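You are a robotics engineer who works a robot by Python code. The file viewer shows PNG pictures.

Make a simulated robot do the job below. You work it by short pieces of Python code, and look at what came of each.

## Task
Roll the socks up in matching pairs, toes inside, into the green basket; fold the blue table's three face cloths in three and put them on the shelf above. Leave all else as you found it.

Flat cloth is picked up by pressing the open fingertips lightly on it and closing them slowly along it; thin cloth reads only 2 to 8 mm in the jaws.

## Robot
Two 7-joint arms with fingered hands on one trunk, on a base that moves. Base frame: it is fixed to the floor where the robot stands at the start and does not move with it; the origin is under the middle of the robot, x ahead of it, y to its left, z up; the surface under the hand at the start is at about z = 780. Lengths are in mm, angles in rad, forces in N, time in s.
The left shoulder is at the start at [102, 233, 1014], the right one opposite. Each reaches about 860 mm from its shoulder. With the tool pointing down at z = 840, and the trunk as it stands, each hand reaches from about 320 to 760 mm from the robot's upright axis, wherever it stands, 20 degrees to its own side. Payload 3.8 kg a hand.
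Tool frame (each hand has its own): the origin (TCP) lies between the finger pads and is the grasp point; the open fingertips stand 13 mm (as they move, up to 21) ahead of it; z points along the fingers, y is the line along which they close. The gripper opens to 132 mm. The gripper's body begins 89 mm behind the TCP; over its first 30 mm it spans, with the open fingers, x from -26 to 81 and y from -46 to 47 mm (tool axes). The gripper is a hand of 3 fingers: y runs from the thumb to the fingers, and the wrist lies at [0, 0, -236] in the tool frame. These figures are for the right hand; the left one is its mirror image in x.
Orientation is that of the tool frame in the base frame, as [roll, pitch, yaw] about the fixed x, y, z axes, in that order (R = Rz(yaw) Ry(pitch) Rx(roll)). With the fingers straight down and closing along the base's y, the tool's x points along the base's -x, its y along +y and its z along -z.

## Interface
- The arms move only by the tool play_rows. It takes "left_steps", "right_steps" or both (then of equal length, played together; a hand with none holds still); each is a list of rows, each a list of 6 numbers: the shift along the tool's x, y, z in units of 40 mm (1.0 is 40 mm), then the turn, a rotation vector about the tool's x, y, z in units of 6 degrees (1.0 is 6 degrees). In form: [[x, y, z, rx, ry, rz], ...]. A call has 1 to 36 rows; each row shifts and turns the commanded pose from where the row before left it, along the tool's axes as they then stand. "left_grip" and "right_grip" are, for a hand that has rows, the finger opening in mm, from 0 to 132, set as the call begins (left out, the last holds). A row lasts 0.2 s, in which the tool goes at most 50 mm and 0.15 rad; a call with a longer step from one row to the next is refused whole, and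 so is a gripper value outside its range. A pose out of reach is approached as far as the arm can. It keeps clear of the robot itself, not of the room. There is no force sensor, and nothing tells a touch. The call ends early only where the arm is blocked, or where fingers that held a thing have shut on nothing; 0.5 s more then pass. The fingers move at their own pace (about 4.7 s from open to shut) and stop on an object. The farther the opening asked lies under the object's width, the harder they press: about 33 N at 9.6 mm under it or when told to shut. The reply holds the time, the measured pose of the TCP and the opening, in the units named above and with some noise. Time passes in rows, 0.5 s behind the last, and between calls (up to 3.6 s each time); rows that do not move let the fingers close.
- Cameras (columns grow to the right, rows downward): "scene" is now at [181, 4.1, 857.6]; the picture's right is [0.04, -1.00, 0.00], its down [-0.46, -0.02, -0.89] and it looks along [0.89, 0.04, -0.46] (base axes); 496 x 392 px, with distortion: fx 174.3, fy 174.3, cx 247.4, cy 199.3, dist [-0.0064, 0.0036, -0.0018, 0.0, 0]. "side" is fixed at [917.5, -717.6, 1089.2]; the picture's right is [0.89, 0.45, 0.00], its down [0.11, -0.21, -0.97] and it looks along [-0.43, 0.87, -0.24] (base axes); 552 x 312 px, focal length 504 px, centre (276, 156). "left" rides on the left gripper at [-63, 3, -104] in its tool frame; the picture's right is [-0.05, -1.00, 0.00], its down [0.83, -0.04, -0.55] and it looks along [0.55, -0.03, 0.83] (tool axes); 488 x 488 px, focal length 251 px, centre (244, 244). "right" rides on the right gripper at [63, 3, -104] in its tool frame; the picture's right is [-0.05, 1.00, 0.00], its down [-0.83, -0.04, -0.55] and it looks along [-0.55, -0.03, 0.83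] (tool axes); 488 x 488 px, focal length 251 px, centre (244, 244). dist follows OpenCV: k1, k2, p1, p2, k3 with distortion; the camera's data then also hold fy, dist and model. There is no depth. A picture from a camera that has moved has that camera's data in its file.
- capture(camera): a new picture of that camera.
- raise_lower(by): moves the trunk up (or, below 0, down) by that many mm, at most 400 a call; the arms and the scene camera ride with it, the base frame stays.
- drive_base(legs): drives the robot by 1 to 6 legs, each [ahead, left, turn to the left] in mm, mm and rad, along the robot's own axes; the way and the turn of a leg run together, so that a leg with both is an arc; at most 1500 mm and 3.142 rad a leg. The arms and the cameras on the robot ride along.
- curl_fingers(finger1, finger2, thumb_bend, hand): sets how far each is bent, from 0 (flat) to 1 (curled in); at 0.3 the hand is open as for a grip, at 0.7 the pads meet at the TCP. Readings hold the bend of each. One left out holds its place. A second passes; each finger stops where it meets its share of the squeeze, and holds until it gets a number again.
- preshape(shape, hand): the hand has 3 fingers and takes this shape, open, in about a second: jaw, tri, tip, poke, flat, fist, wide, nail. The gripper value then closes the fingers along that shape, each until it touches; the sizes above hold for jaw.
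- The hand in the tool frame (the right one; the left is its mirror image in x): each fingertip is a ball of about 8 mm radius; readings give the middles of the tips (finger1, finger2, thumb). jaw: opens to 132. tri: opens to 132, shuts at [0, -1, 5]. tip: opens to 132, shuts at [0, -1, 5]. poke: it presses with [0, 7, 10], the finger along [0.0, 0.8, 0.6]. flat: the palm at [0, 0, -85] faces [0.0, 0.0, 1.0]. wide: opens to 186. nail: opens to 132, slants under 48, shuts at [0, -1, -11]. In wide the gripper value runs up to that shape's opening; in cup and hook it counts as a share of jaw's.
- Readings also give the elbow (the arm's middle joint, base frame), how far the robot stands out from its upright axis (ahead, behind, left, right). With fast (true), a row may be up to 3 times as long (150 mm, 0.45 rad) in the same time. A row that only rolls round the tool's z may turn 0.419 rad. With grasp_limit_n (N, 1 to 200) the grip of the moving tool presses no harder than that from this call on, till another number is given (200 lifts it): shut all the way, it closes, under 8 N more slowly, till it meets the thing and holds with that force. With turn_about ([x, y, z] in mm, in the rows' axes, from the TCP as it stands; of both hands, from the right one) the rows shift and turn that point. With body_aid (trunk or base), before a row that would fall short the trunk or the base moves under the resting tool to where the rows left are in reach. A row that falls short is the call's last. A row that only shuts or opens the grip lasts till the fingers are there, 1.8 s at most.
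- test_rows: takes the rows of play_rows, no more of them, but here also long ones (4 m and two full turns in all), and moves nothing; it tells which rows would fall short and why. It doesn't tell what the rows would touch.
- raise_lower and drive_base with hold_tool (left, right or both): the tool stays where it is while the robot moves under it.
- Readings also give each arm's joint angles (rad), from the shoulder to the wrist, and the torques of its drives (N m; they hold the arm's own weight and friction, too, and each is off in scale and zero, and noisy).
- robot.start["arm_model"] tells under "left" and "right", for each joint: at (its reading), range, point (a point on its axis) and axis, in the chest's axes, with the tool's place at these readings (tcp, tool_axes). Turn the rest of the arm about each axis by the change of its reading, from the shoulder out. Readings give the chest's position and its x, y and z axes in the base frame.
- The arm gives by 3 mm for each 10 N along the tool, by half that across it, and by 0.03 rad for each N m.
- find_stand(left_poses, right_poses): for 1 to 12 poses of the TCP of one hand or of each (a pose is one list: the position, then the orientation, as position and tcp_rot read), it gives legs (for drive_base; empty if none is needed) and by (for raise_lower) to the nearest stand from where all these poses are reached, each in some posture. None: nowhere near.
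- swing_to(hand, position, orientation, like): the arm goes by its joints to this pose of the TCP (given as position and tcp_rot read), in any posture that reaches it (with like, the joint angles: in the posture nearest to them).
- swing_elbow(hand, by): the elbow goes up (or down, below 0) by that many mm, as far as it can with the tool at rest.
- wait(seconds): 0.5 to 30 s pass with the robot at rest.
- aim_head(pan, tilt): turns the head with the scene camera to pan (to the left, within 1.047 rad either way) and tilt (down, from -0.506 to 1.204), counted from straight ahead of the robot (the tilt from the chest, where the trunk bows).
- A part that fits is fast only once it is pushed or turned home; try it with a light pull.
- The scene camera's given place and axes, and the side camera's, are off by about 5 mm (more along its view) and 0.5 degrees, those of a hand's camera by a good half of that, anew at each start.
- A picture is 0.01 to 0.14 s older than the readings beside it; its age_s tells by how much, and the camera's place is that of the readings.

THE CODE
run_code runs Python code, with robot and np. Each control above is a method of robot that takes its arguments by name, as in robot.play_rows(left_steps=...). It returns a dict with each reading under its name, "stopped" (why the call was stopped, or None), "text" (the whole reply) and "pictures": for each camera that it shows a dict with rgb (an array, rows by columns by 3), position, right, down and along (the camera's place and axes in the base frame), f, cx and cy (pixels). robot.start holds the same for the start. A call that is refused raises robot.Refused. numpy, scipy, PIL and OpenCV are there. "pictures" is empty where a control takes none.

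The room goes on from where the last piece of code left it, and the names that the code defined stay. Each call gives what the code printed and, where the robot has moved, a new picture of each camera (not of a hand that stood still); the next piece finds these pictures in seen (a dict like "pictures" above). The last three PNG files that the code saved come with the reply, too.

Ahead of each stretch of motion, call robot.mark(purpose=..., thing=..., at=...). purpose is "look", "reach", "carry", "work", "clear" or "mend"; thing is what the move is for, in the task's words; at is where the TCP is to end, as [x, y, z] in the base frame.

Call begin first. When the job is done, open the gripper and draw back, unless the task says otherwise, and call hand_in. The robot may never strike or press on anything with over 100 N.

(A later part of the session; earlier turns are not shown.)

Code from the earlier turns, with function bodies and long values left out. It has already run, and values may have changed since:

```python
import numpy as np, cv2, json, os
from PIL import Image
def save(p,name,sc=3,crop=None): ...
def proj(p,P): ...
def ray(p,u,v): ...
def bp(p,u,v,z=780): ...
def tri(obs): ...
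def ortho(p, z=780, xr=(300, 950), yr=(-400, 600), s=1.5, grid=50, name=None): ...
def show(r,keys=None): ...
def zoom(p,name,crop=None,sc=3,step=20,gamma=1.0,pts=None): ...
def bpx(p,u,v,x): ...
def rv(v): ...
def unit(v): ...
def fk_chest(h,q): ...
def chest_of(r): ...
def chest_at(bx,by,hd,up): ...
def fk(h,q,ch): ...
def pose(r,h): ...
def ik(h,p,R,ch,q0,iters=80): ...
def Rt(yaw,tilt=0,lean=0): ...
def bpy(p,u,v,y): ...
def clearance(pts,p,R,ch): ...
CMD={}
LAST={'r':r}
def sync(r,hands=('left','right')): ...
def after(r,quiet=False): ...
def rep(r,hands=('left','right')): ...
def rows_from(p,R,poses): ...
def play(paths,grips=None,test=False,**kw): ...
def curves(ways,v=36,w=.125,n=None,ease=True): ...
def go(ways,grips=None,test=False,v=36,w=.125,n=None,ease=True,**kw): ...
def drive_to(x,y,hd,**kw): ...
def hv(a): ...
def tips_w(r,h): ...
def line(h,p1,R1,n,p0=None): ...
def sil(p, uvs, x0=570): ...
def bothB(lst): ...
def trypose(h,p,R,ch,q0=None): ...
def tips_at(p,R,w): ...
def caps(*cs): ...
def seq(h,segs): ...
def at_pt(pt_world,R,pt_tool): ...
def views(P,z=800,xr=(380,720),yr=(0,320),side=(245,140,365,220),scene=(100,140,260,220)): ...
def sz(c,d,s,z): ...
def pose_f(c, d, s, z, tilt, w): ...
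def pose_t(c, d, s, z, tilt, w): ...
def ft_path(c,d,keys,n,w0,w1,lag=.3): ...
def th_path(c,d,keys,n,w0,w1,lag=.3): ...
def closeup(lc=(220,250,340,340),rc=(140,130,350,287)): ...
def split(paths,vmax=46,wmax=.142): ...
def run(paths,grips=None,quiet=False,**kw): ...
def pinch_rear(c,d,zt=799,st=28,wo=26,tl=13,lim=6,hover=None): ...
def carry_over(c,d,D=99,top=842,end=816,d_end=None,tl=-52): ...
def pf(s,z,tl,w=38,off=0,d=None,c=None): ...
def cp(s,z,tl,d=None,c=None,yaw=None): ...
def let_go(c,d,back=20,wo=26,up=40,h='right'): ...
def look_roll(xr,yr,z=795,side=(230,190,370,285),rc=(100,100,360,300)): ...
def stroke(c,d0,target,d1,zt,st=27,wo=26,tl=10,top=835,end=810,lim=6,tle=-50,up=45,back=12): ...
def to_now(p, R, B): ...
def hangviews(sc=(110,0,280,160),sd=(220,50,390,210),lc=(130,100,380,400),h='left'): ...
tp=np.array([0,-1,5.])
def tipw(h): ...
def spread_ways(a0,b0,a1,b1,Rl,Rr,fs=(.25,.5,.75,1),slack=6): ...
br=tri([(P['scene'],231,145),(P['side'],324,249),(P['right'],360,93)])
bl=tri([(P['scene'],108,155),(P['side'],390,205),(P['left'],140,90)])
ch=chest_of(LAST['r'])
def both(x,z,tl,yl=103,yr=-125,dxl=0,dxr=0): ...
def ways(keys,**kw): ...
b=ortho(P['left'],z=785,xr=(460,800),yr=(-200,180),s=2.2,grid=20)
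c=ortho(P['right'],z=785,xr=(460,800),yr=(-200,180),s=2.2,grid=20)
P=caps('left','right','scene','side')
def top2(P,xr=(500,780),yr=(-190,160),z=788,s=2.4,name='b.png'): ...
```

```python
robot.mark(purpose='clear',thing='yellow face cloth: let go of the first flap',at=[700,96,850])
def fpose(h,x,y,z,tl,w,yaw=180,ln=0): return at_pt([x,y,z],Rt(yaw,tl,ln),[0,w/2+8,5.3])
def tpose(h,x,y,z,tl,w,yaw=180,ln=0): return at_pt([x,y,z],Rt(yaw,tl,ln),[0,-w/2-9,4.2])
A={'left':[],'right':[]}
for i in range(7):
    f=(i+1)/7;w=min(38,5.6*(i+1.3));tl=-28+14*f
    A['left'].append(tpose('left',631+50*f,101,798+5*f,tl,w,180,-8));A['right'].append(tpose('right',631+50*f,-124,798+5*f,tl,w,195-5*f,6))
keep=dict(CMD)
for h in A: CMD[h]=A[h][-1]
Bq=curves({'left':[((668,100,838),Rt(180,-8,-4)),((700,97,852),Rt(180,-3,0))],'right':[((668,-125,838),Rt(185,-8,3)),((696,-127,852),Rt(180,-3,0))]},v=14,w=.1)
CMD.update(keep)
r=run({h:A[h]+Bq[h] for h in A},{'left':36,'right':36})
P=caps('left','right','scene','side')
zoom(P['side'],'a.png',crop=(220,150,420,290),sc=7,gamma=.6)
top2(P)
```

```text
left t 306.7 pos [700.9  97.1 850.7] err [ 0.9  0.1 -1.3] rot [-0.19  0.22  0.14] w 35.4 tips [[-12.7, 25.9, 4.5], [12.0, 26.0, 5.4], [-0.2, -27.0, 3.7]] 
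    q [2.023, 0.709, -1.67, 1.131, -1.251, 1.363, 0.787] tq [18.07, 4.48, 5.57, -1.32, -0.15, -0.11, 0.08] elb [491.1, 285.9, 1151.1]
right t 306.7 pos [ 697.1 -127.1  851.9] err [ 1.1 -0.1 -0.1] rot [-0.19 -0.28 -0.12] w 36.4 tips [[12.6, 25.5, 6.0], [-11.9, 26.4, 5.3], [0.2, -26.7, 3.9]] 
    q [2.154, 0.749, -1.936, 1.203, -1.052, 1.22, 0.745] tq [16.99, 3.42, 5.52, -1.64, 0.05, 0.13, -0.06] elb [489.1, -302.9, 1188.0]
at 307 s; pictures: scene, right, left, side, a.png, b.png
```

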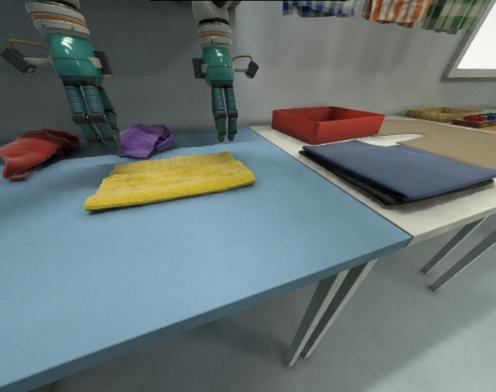

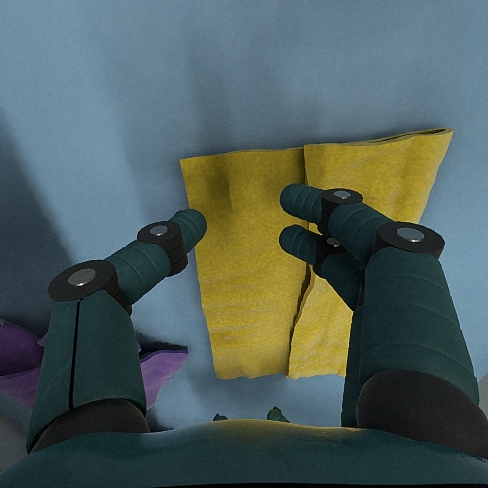

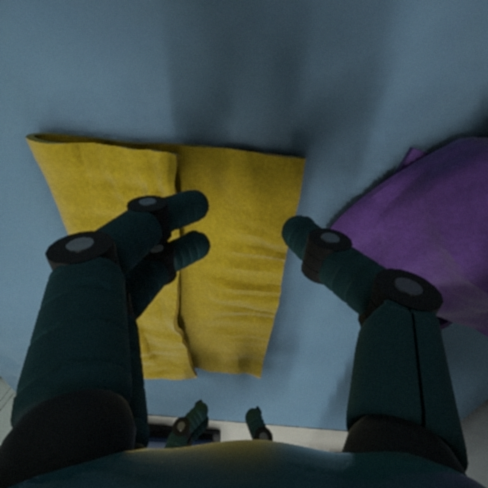

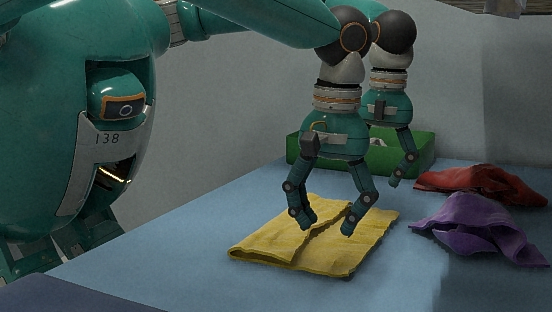

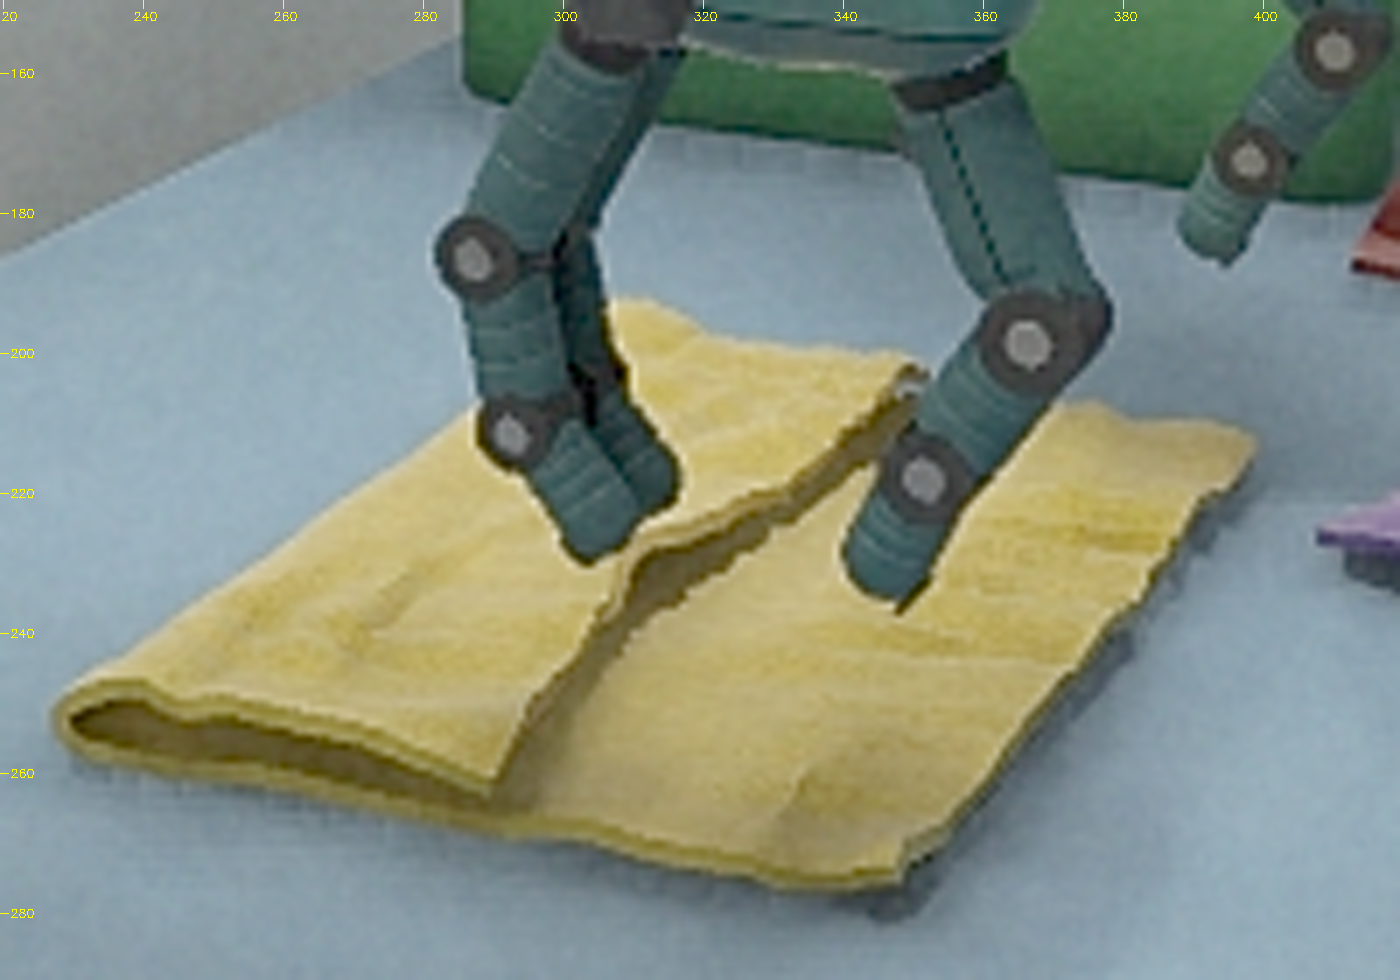

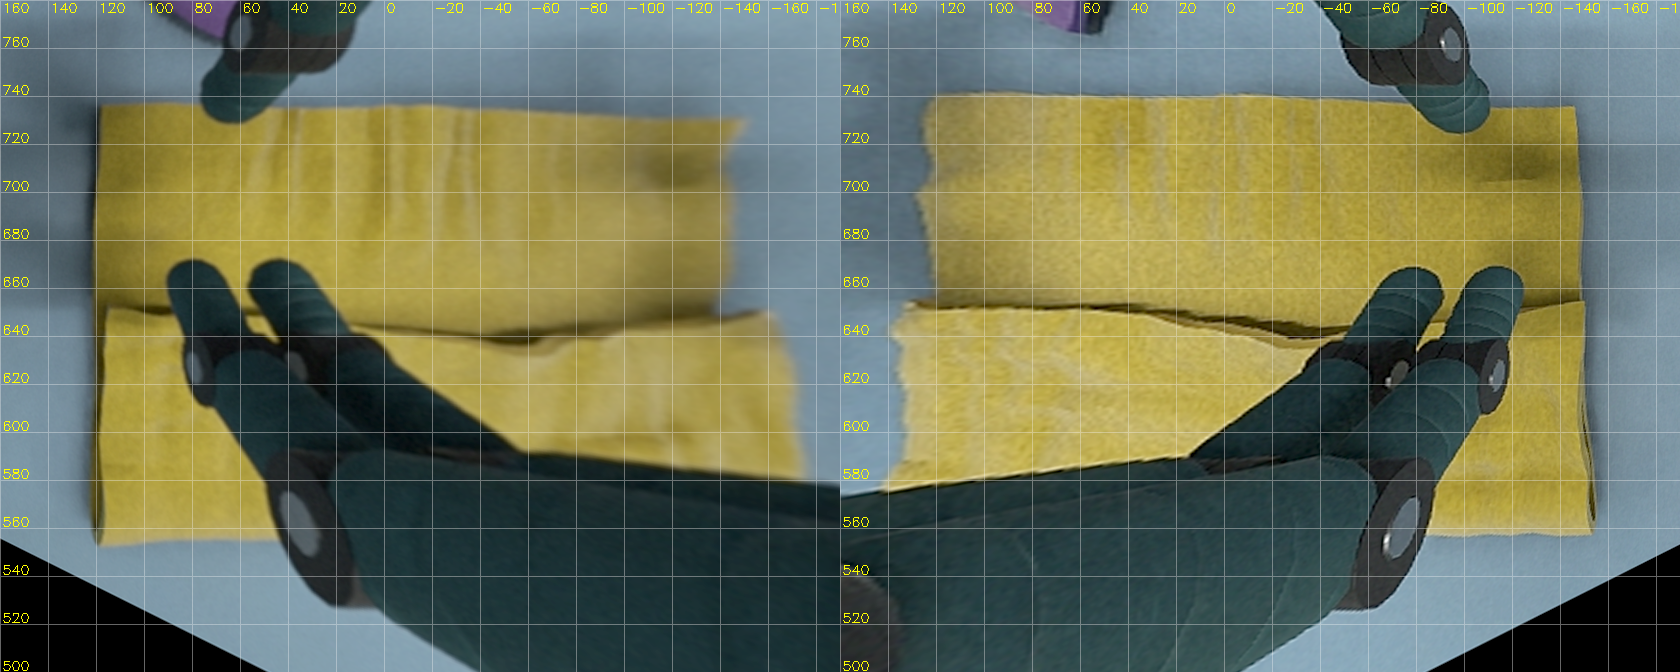

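```python
robot.mark(purpose='reach',thing='yellow face cloth: far edge',at=[716,97,795])
YL,YR=97,-125
W={'left':[fpose('left',689,YL,806,-3,36),fpose('left',689,YL,789.5,-3,36)],'right':[fpose('right',689,YR,806,-3,36),fpose('right',689,YR,791,-3,36)]}
r=run(curves(W,v=12))
print(tips_w(r,'left'),tips_w(r,'right'))
```

```text
left t 308.6 pos [715.6  96.9 793.6] err [ 0.36 -0.1   0.17] rot [-0.13  0.22  0.14] w 35.4 tips [[-12.7, 25.9, 4.5], [12.0, 26.0, 5.4], [-0.2, -27.0, 3.7]] 
    q [1.927, 0.614, -1.682, 0.976, -1.279, 1.302, 0.71] tq [17.29, 4.31, 5.13, -1.33, 0.03, 0.01, 0.02] elb [496.0, 266.0, 1111.8]
right t 308.6 pos [ 716.8 -124.1  797.2] err [1.56 0.9  2.27] rot [ 0.22 -0.11 -0.11] w 36.7 tips [[12.6, 25.5, 6.0], [-11.9, 26.4, 5.3], [0.2, -26.7, 3.9]] 
    q [2.039, 0.646, -1.932, 1.03, -1.073, 1.18, 0.677] tq [15.71, 3.68, 3.64, -0.56, 0.07, -0.11, 0.0] elb [499.0, -281.0, 1144.0]
[[689.52 109.65 790.47]
 [689.32  84.94 789.67]
 [742.36  97.02 788.43]] [[ 691.06 -136.74  792.42]
 [ 690.15 -112.24  793.21]
 [ 743.28 -124.24  792.01]]
at 309 s; pictures: scene, right, left, side
```

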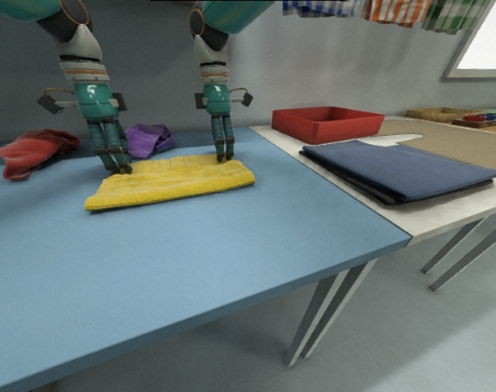

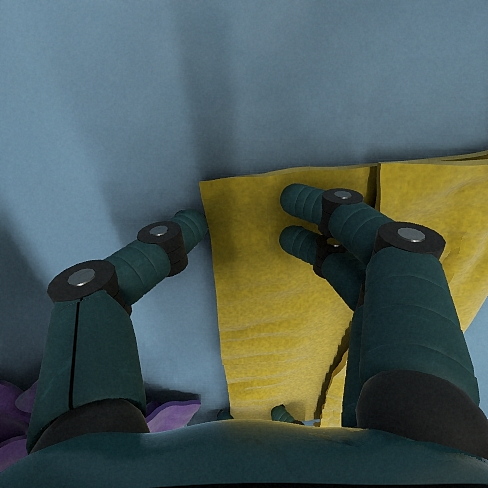

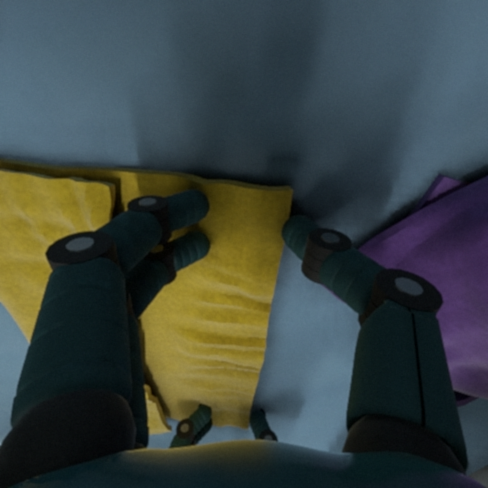

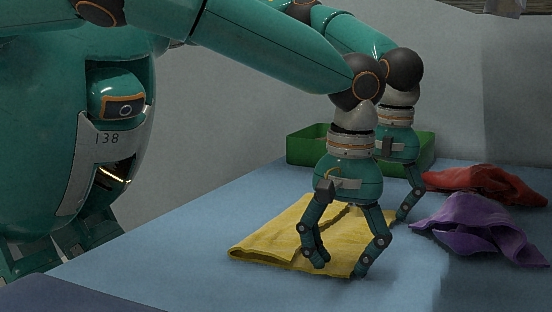

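```python
def close_f(spec,w0=36,n=7,lim=6,tl0=-3,tl1=-5,pre=1):
    # spec: hand -> (finger x, y, z, yaw); the fingers stay where they are while the thumb comes in
    A={}
    for h,(x,y,z,yaw) in spec.items():
        A[h]=[fpose(h,x,y,z,tl0+(tl1-tl0)*(i+1)/n,max(0,w0-5.6*(i+.6)),yaw) for i in range(n)]
    return run(A,{h:0 for h in spec},grasp_limit_n=lim)
r=run({'left':[fpose('left',689,YL,787,-3,36)],'right':[CMD['right']]})
r=close_f({'left':(689,YL,787,180),'right':(689,YR,790.5,180)},n=8)
P=caps('left','right','side')
def hands2(P,crop=(130,130,360,300),name='a.png',sc=3.8):
    Image.fromarray(np.hstack([zoom(P[h],None,crop=crop,sc=sc,gamma=.55) for h in('left','right')])).save(name)
hands2(P);zoom(P['side'],'b.png',crop=(220,150,420,290),sc=7,gamma=.6)
```

```text
left t 309.3 pos [716.   96.7 793.1] err [ 0.76 -0.3   2.17] rot [-0.13  0.28  0.14] w 35.5 tips [[-12.7, 25.9, 4.5], [12.0, 26.0, 5.4], [-0.2, -27.0, 3.7]] 
    q [1.925, 0.613, -1.682, 0.972, -1.281, 1.302, 0.709] tq [15.24, 3.84, 4.24, -1.06, 0.04, -0.15, 0.03] elb [496.2, 265.2, 1112.0]
right t 309.3 pos [ 716.6 -124.1  797.3] err [1.36 0.9  2.37] rot [ 0.22 -0.11 -0.11] w 36.0 tips [[12.6, 25.5, 6.0], [-11.9, 26.4, 5.3], [0.2, -26.7, 3.9]] 
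    q [2.037, 0.644, -1.93, 1.028, -1.072, 1.182, 0.675] tq [14.53, 3.03, 3.71, -0.66, 0.01, -0.24, 0.04] elb [499.0, -281.0, 1144.0]
left t 311.4 pos [697.6  96.4 794.7] err [ 0.17 -0.6   3.12] rot [-0.02  0.28  0.04] w 0.0 tips [[-12.7, 6.1, 5.7], [12.5, 5.4, 7.5], [-0.6, -15.6, 4.6]] 
    q [1.929, 0.644, -1.682, 1.051, -1.269, 1.314, 0.75] tq [14.91, 3.65, 4.14, -1.21, -0.29, -0.45, 0.04] elb [494.0, 274.9, 1115.9]
right t 311.4 pos [ 698.6 -123.8  798.7] err [1.17 1.2  3.62] rot [ 0.21 -0.12  0.  ] w 0.0 tips [[12.2, 6.3, 6.0], [-12.3, 6.7, 6.8], [0.6, -11.7, 5.2]] 
    q [2.047, 0.672, -1.932, 1.096, -1.065, 1.192, 0.707] tq [14.25, 3.02, 3.59, -1.28, -0.32, -0.13, -0.06] elb [498.2, -288.1, 1149.0]
at 311 s; pictures: scene, right, left, side, a.png, b.png
```

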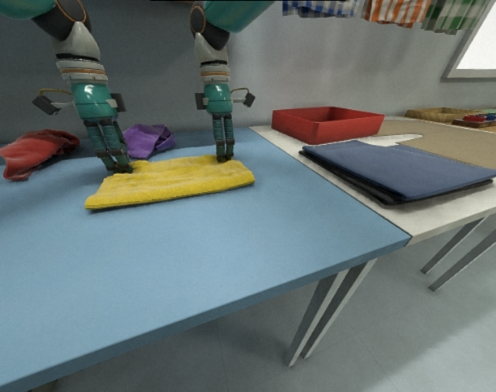

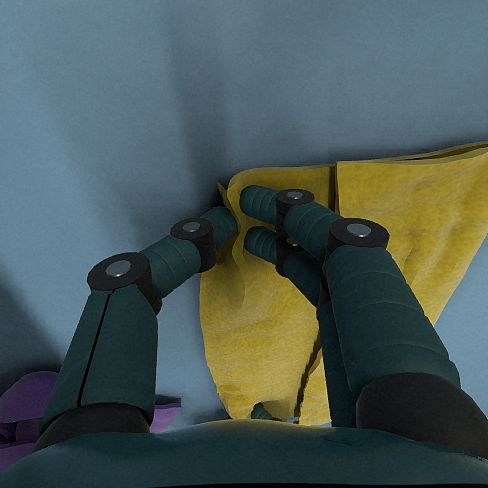

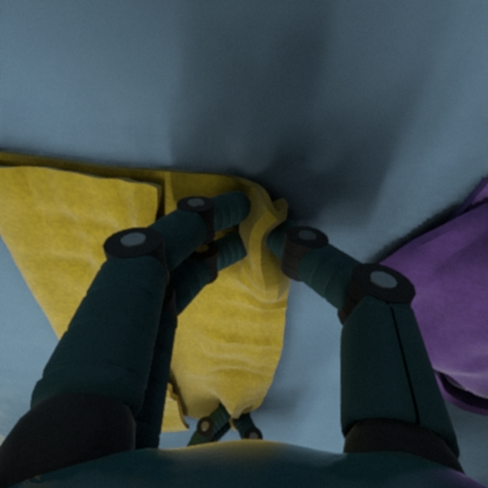

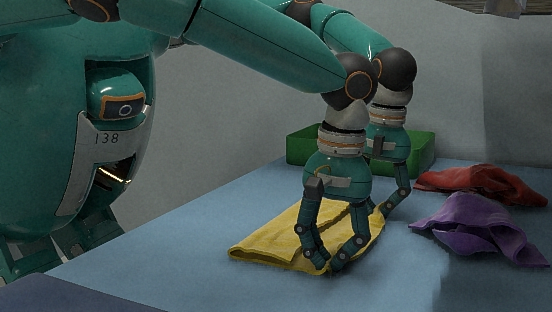

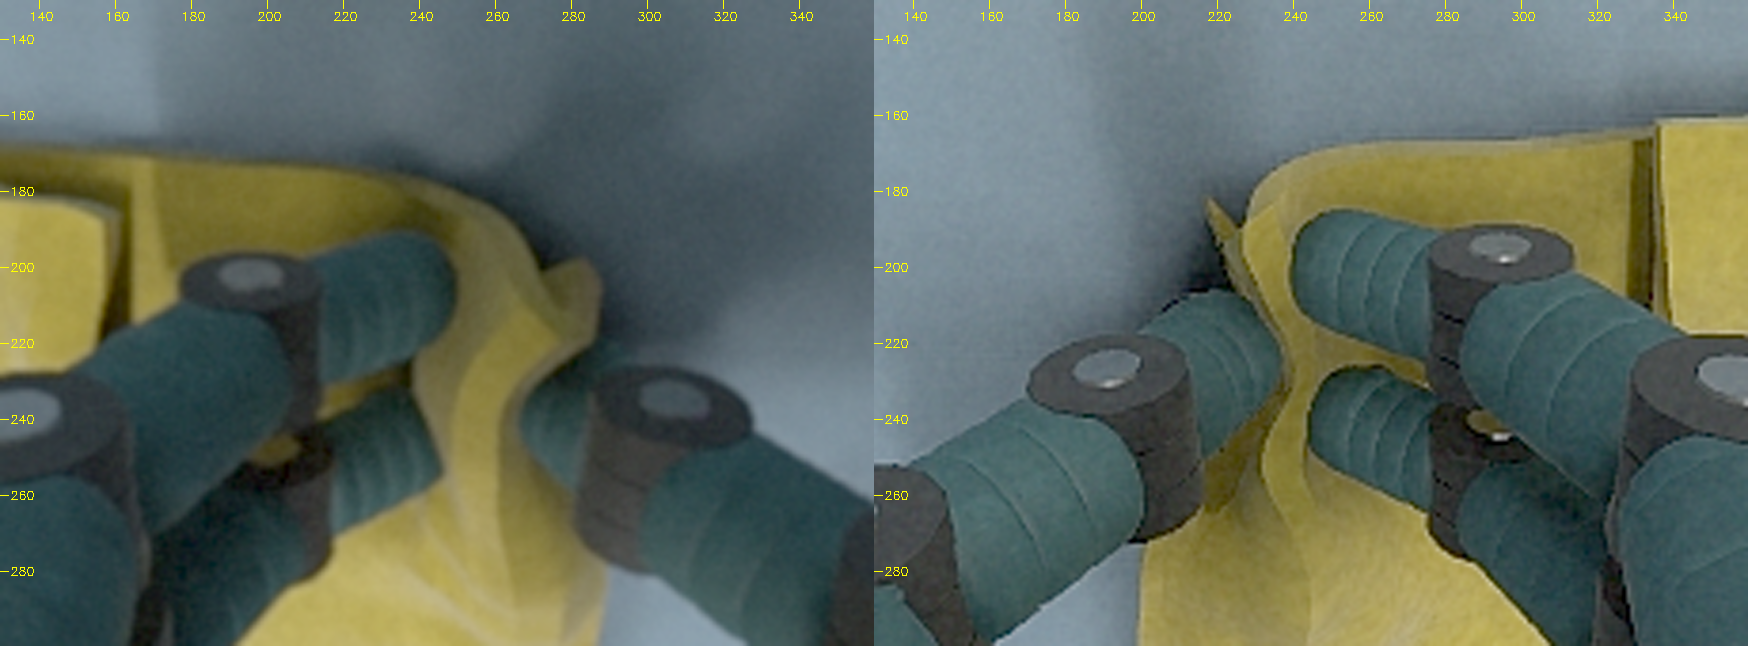

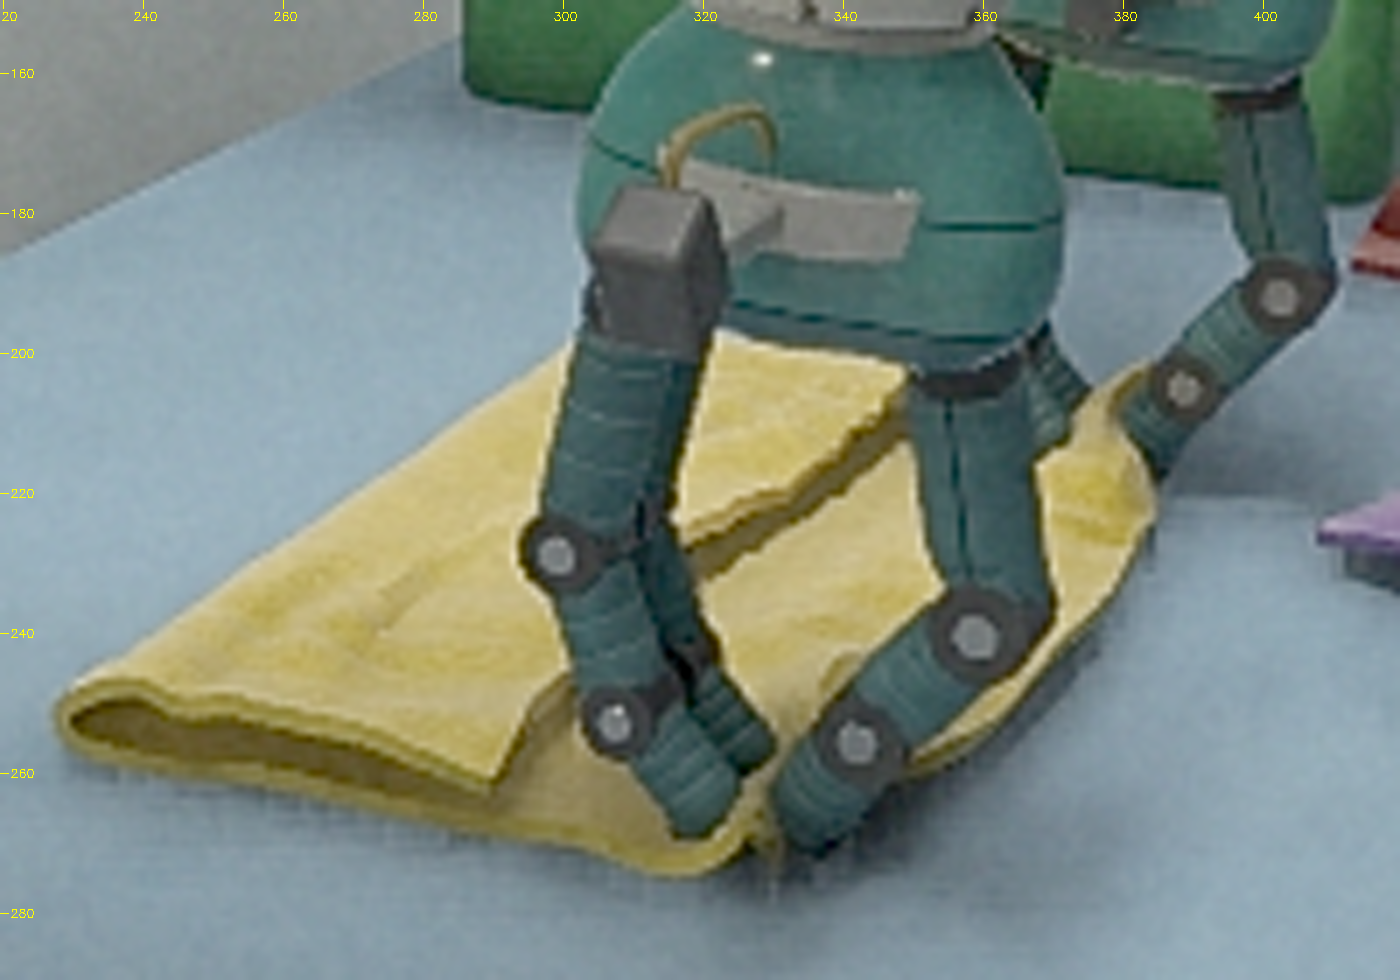

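```python
robot.mark(purpose='work',thing='yellow face cloth: fold the last third over',at=[614,97,808])
def both2(x,z,tl,yl,yr,dzr=2): return at_pt([x,yl,z],Rt(180,tl,0),tp),at_pt([x,yr,z+dzr],Rt(180,tl,0),tp)
def ways2(keys,yl,yr):
    B=[both2(*k,yl,yr) for k in keys];return {'left':[b[0] for b in B],'right':[b[1] for b in B]}
r=run(curves(ways2([(697,800,-4),(685,823,4),(655,838,15),(628,828,25),(613,807,30)],YL,YR),v=10,w=.09))
P=caps('left','right','side')
hands2(P,crop=(60,100,420,320),sc=2.4);zoom(P['side'],'b.png',crop=(200,150,400,290),sc=7,gamma=.6)
```

```text
left t 315.1 pos [610.7  97.1 810.9] err [1.07 0.1  0.07] rot [ 0.11  0.26 -0.01] w 0.0 tips [[-11.8, 5.7, 5.3], [11.5, 3.4, 6.5], [0.6, -14.8, 5.2]] 
    q [2.056, 0.932, -1.89, 2.114, -2.241, 1.114, 1.878] tq [13.1, 3.58, 6.05, -0.07, -0.56, 0.16, 0.02] elb [466.9, 351.9, 1171.2]
right t 315.1 pos [ 610.6 -124.8  812.6] err [ 0.97  0.2  -0.23] rot [-0.17  0.09  0.16] w 0.0 tips [[11.9, 6.0, 4.4], [-11.9, 6.5, 6.1], [-0.2, -11.2, 4.4]] 
    q [2.274, 0.883, -2.169, 2.133, -2.232, 0.937, 2.042] tq [14.41, 2.25, 4.86, -0.24, -0.31, 0.2, -0.09] elb [469.0, -339.1, 1223.9]
at 315 s; pictures: scene, right, left, side, a.png, b.png
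```

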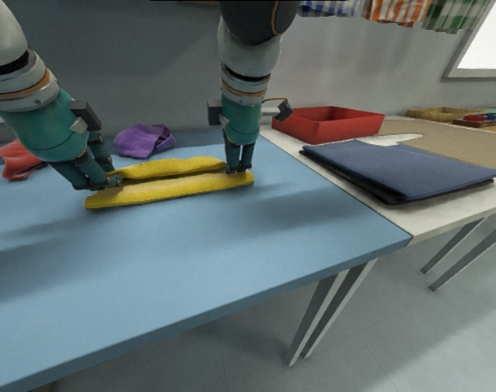

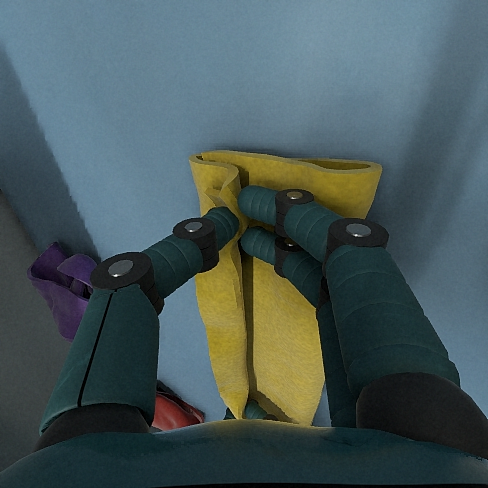

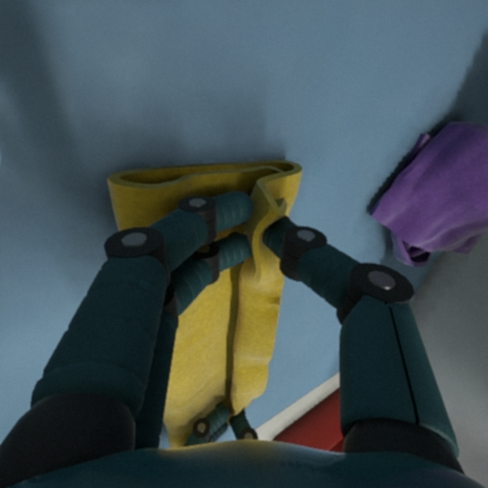

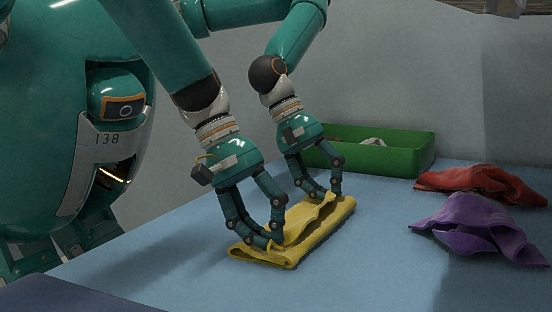

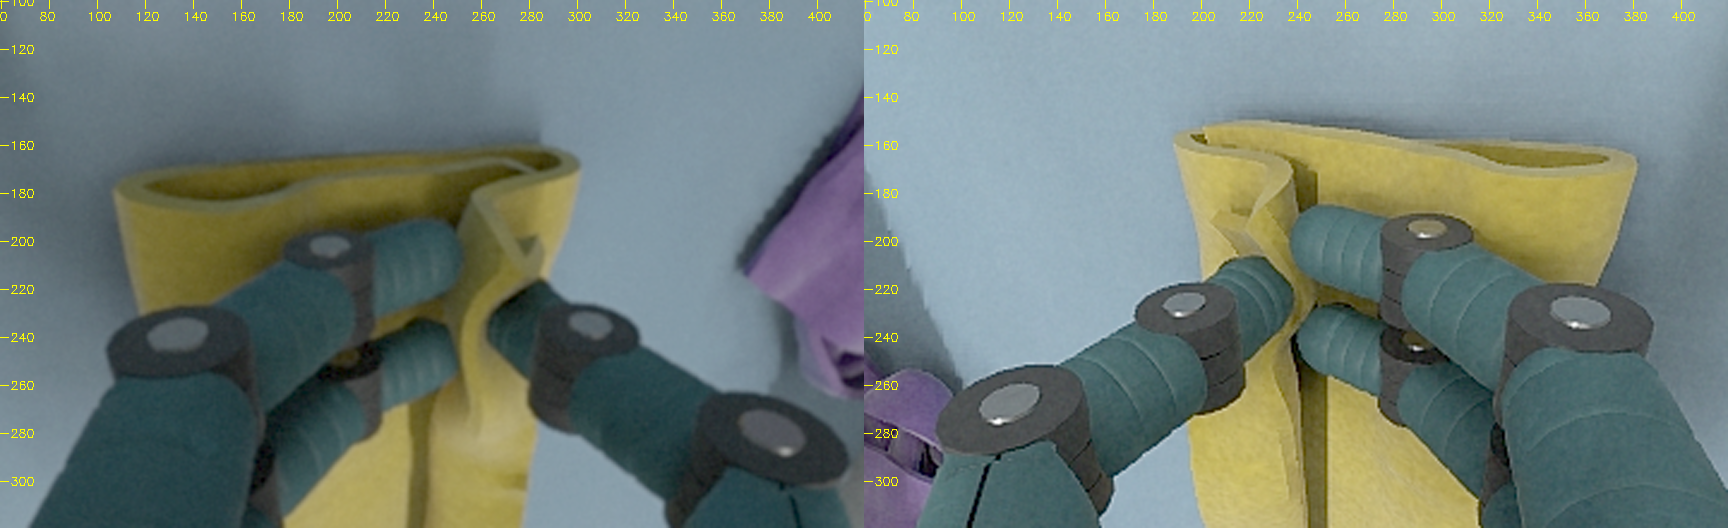

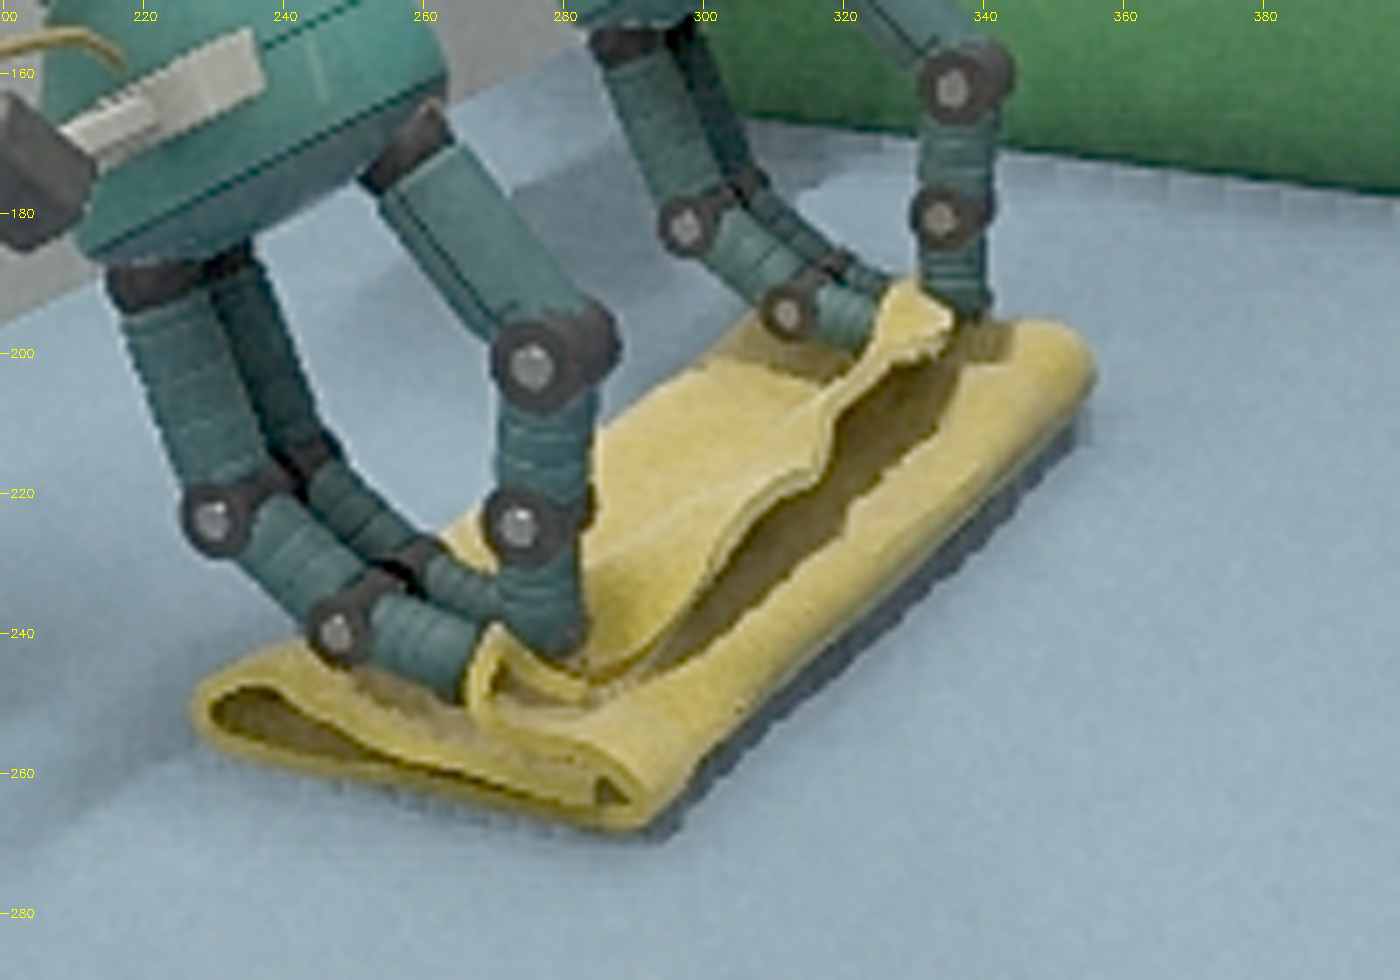

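```python
robot.mark(purpose='clear',thing='yellow face cloth: let go of the second flap',at=[600,97,820])
A={'left':[],'right':[]}
for i in range(10):
    f=(i+1)/10;w=min(58,5.6*(i+1.3));tl=30-24*f
    for h,y,dz in(('left',YL,0),('right',YR,2)):
        A[h].append(fpose(h,605-42*f,y,803+dz+10*f,tl,w))
r=run(A,{'left':58,'right':58})
P=caps('left','right','side')
top2(P,name='a.png',z=795);zoom(P['side'],'b.png',crop=(200,150,400,290),sc=7,gamma=.6)
```

```text
left t 317.5 pos [599.9  97.1 822.2] err [0.82 0.1  0.08] rot [-0.01  0.12 -0.  ] w 57.5 tips [[-12.1, 37.2, 5.3], [11.9, 37.1, 5.6], [-0.2, -37.9, 4.5]] 
    q [2.098, 0.925, -1.815, 1.834, -1.538, 1.089, 1.321] tq [14.95, 3.73, 6.4, -0.93, -0.26, -0.08, 0.05] elb [468.0, 345.9, 1183.0]
right t 317.5 pos [ 600.  -124.4  823.7] err [ 0.92  0.6  -0.42] rot [-0.01  0.1  -0.11] w 57.8 tips [[12.4, 37.4, 4.8], [-12.0, 37.3, 4.7], [0.0, -38.2, 3.6]] 
    q [2.325, 0.887, -2.136, 1.857, -1.382, 0.86, 1.29] tq [14.17, 2.23, 5.29, -1.2, -0.22, -0.02, -0.05] elb [465.0, -335.9, 1238.2]
at 317 s; pictures: scene, right, left, side, a.png, b.png
```

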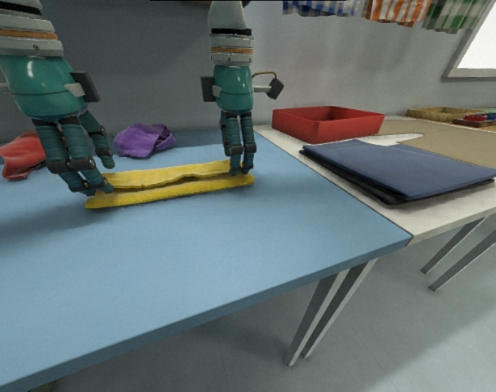

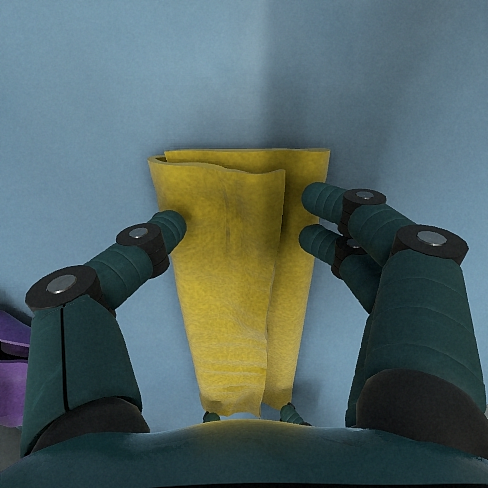

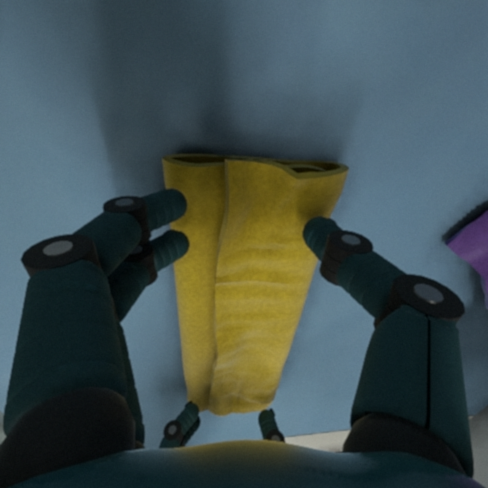

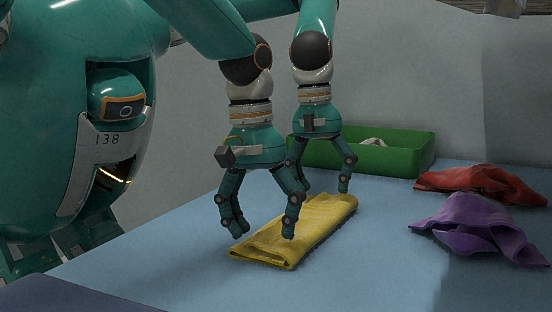

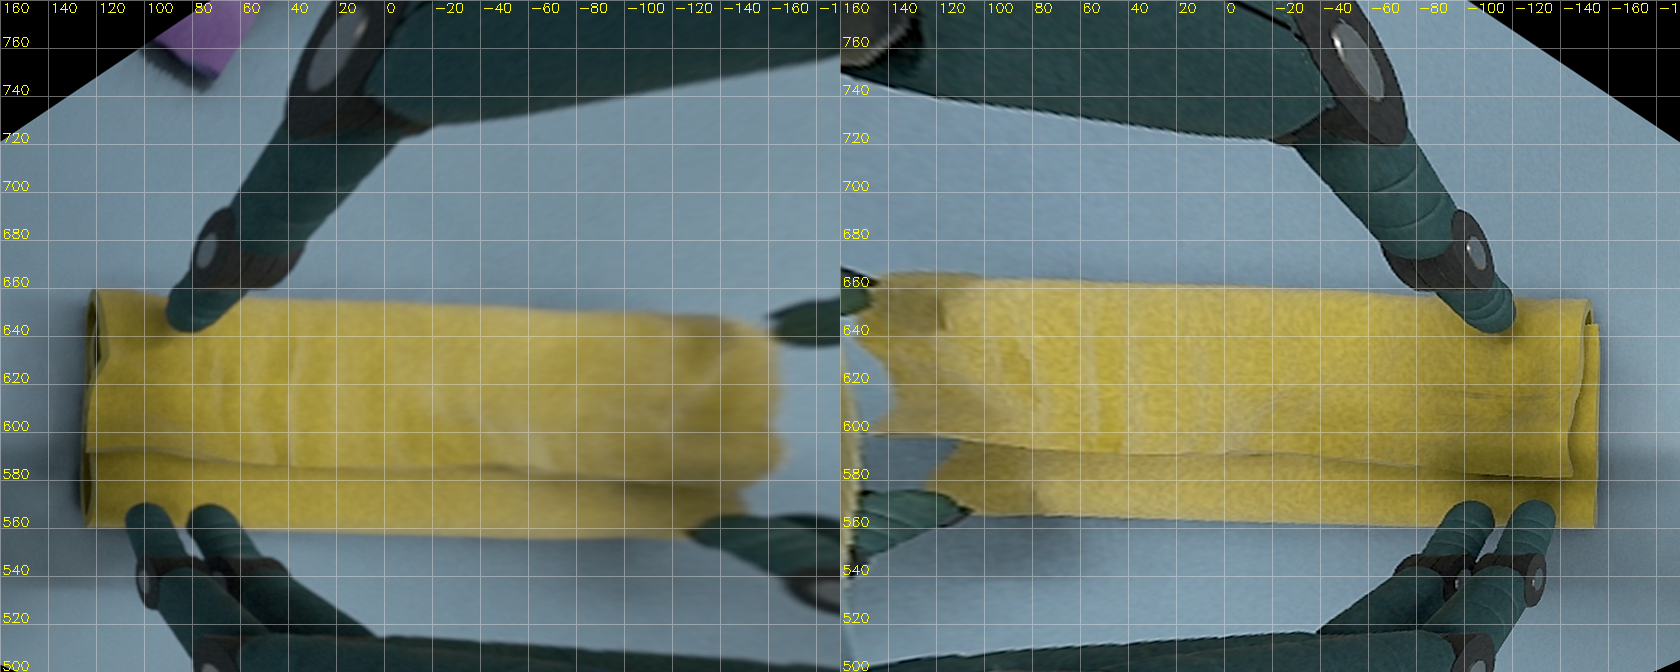

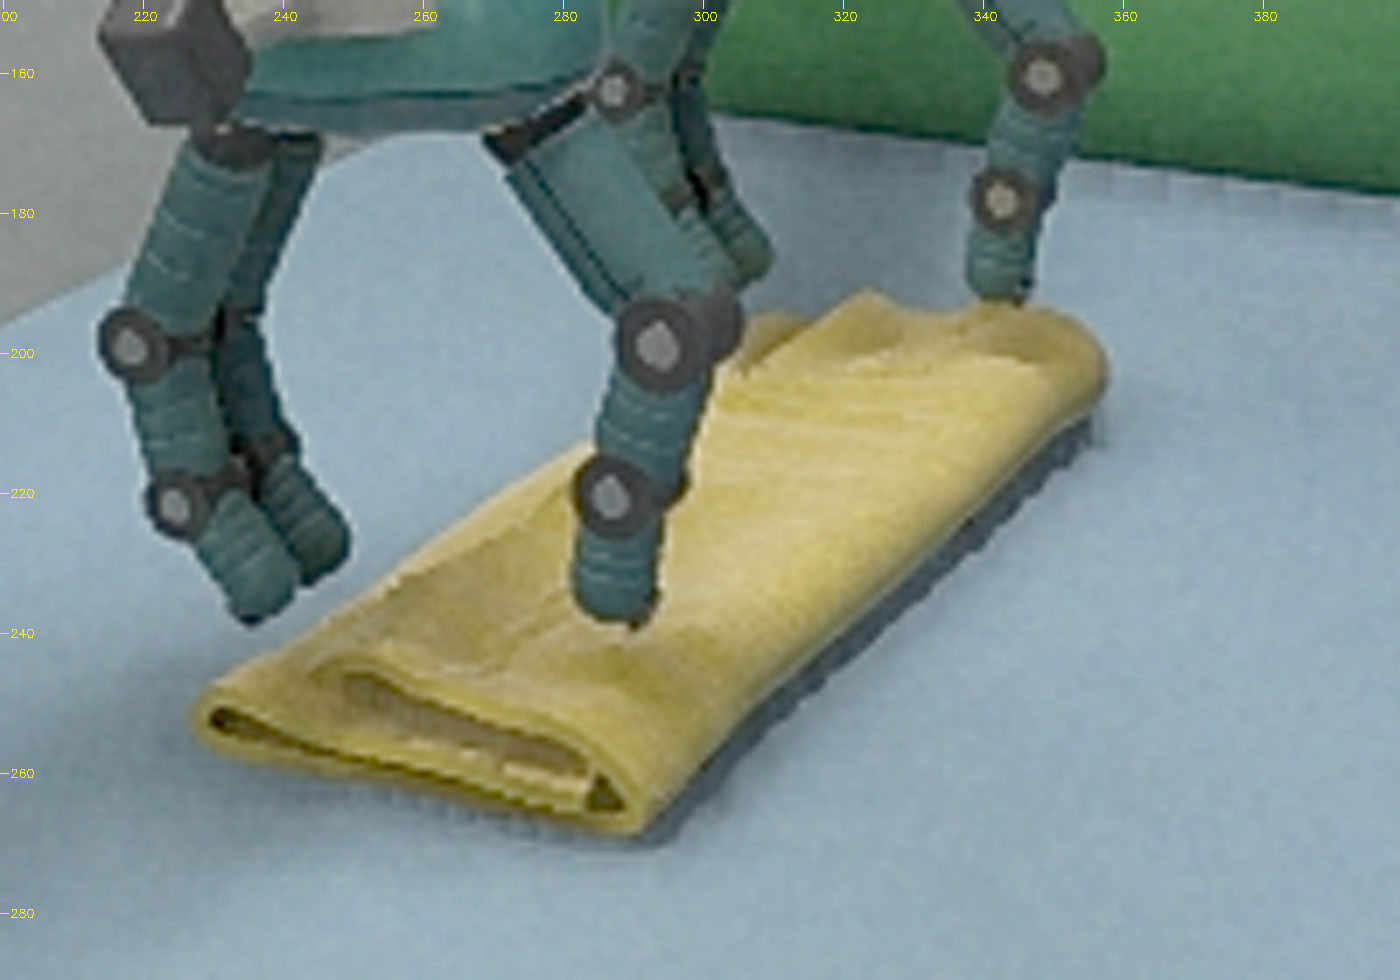

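```python
robot.mark(purpose='reach',thing='folded yellow face cloth (both ends)',at=[614,103,800])
W={'left':[((607,100,840),Rt(135,6,2)),tpose('left',615,76,822,6,42,90,4)],'right':[((607,-130,842),Rt(225,6,-2)),tpose('right',613,-104,824,6,42,270,-4)]}
r=run(curves(W,v=14,w=.135),{'left':42,'right':42})
P=caps('left','right')
a=ortho(P['left'],z=792,xr=(540,690),yr=(20,170),s=5.5,grid=10);b=ortho(P['right'],z=793,xr=(540,690),yr=(-200,-50),s=5.5,grid=10)
Image.fromarray((255*(np.hstack([a,b])/255.)**.7).astype(np.uint8)).save('a.png');print(tips_w(r,'left'),tips_w(r,'right'))
```

```text
left t 320.7 pos [615.7 106.5 822.3] err [ 0.99  0.23 -0.73] rot [-0.13  0.21  0.08] w 42.0 tips [[-12.4, 28.4, 6.0], [11.6, 28.6, 4.4], [0.3, -29.8, 3.3]] 
    q [2.0, 0.991, -1.728, 1.765, -1.471, 1.061, -0.412] tq [15.15, 3.61, 6.67, -0.83, -0.2, -0.15, -0.02] elb [459.0, 371.0, 1166.0]
right t 320.7 pos [ 613.7 -133.6  824.9] err [ 0.99  0.67 -0.13] rot [-0.03 -0.3   0.13] w 41.8 tips [[11.2, 29.0, 6.4], [-11.6, 28.7, 5.2], [0.0, -29.7, 4.2]] 
    q [2.155, 1.009, -1.953, 1.798, -1.367, 0.92, -0.435] tq [15.26, 3.37, 5.57, -0.4, -0.2, -0.17, 0.04] elb [459.1, -381.0, 1204.1]
[[628.5  134.21 814.26]
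 [604.45 134.44 814.24]
 [615.58  76.52 822.05]] [[ 625.22 -161.88  816.24]
 [ 602.39 -161.5   816.01]
 [ 614.04 -103.63  823.83]]
at 321 s; pictures: scene, right, left, side, a.png
```

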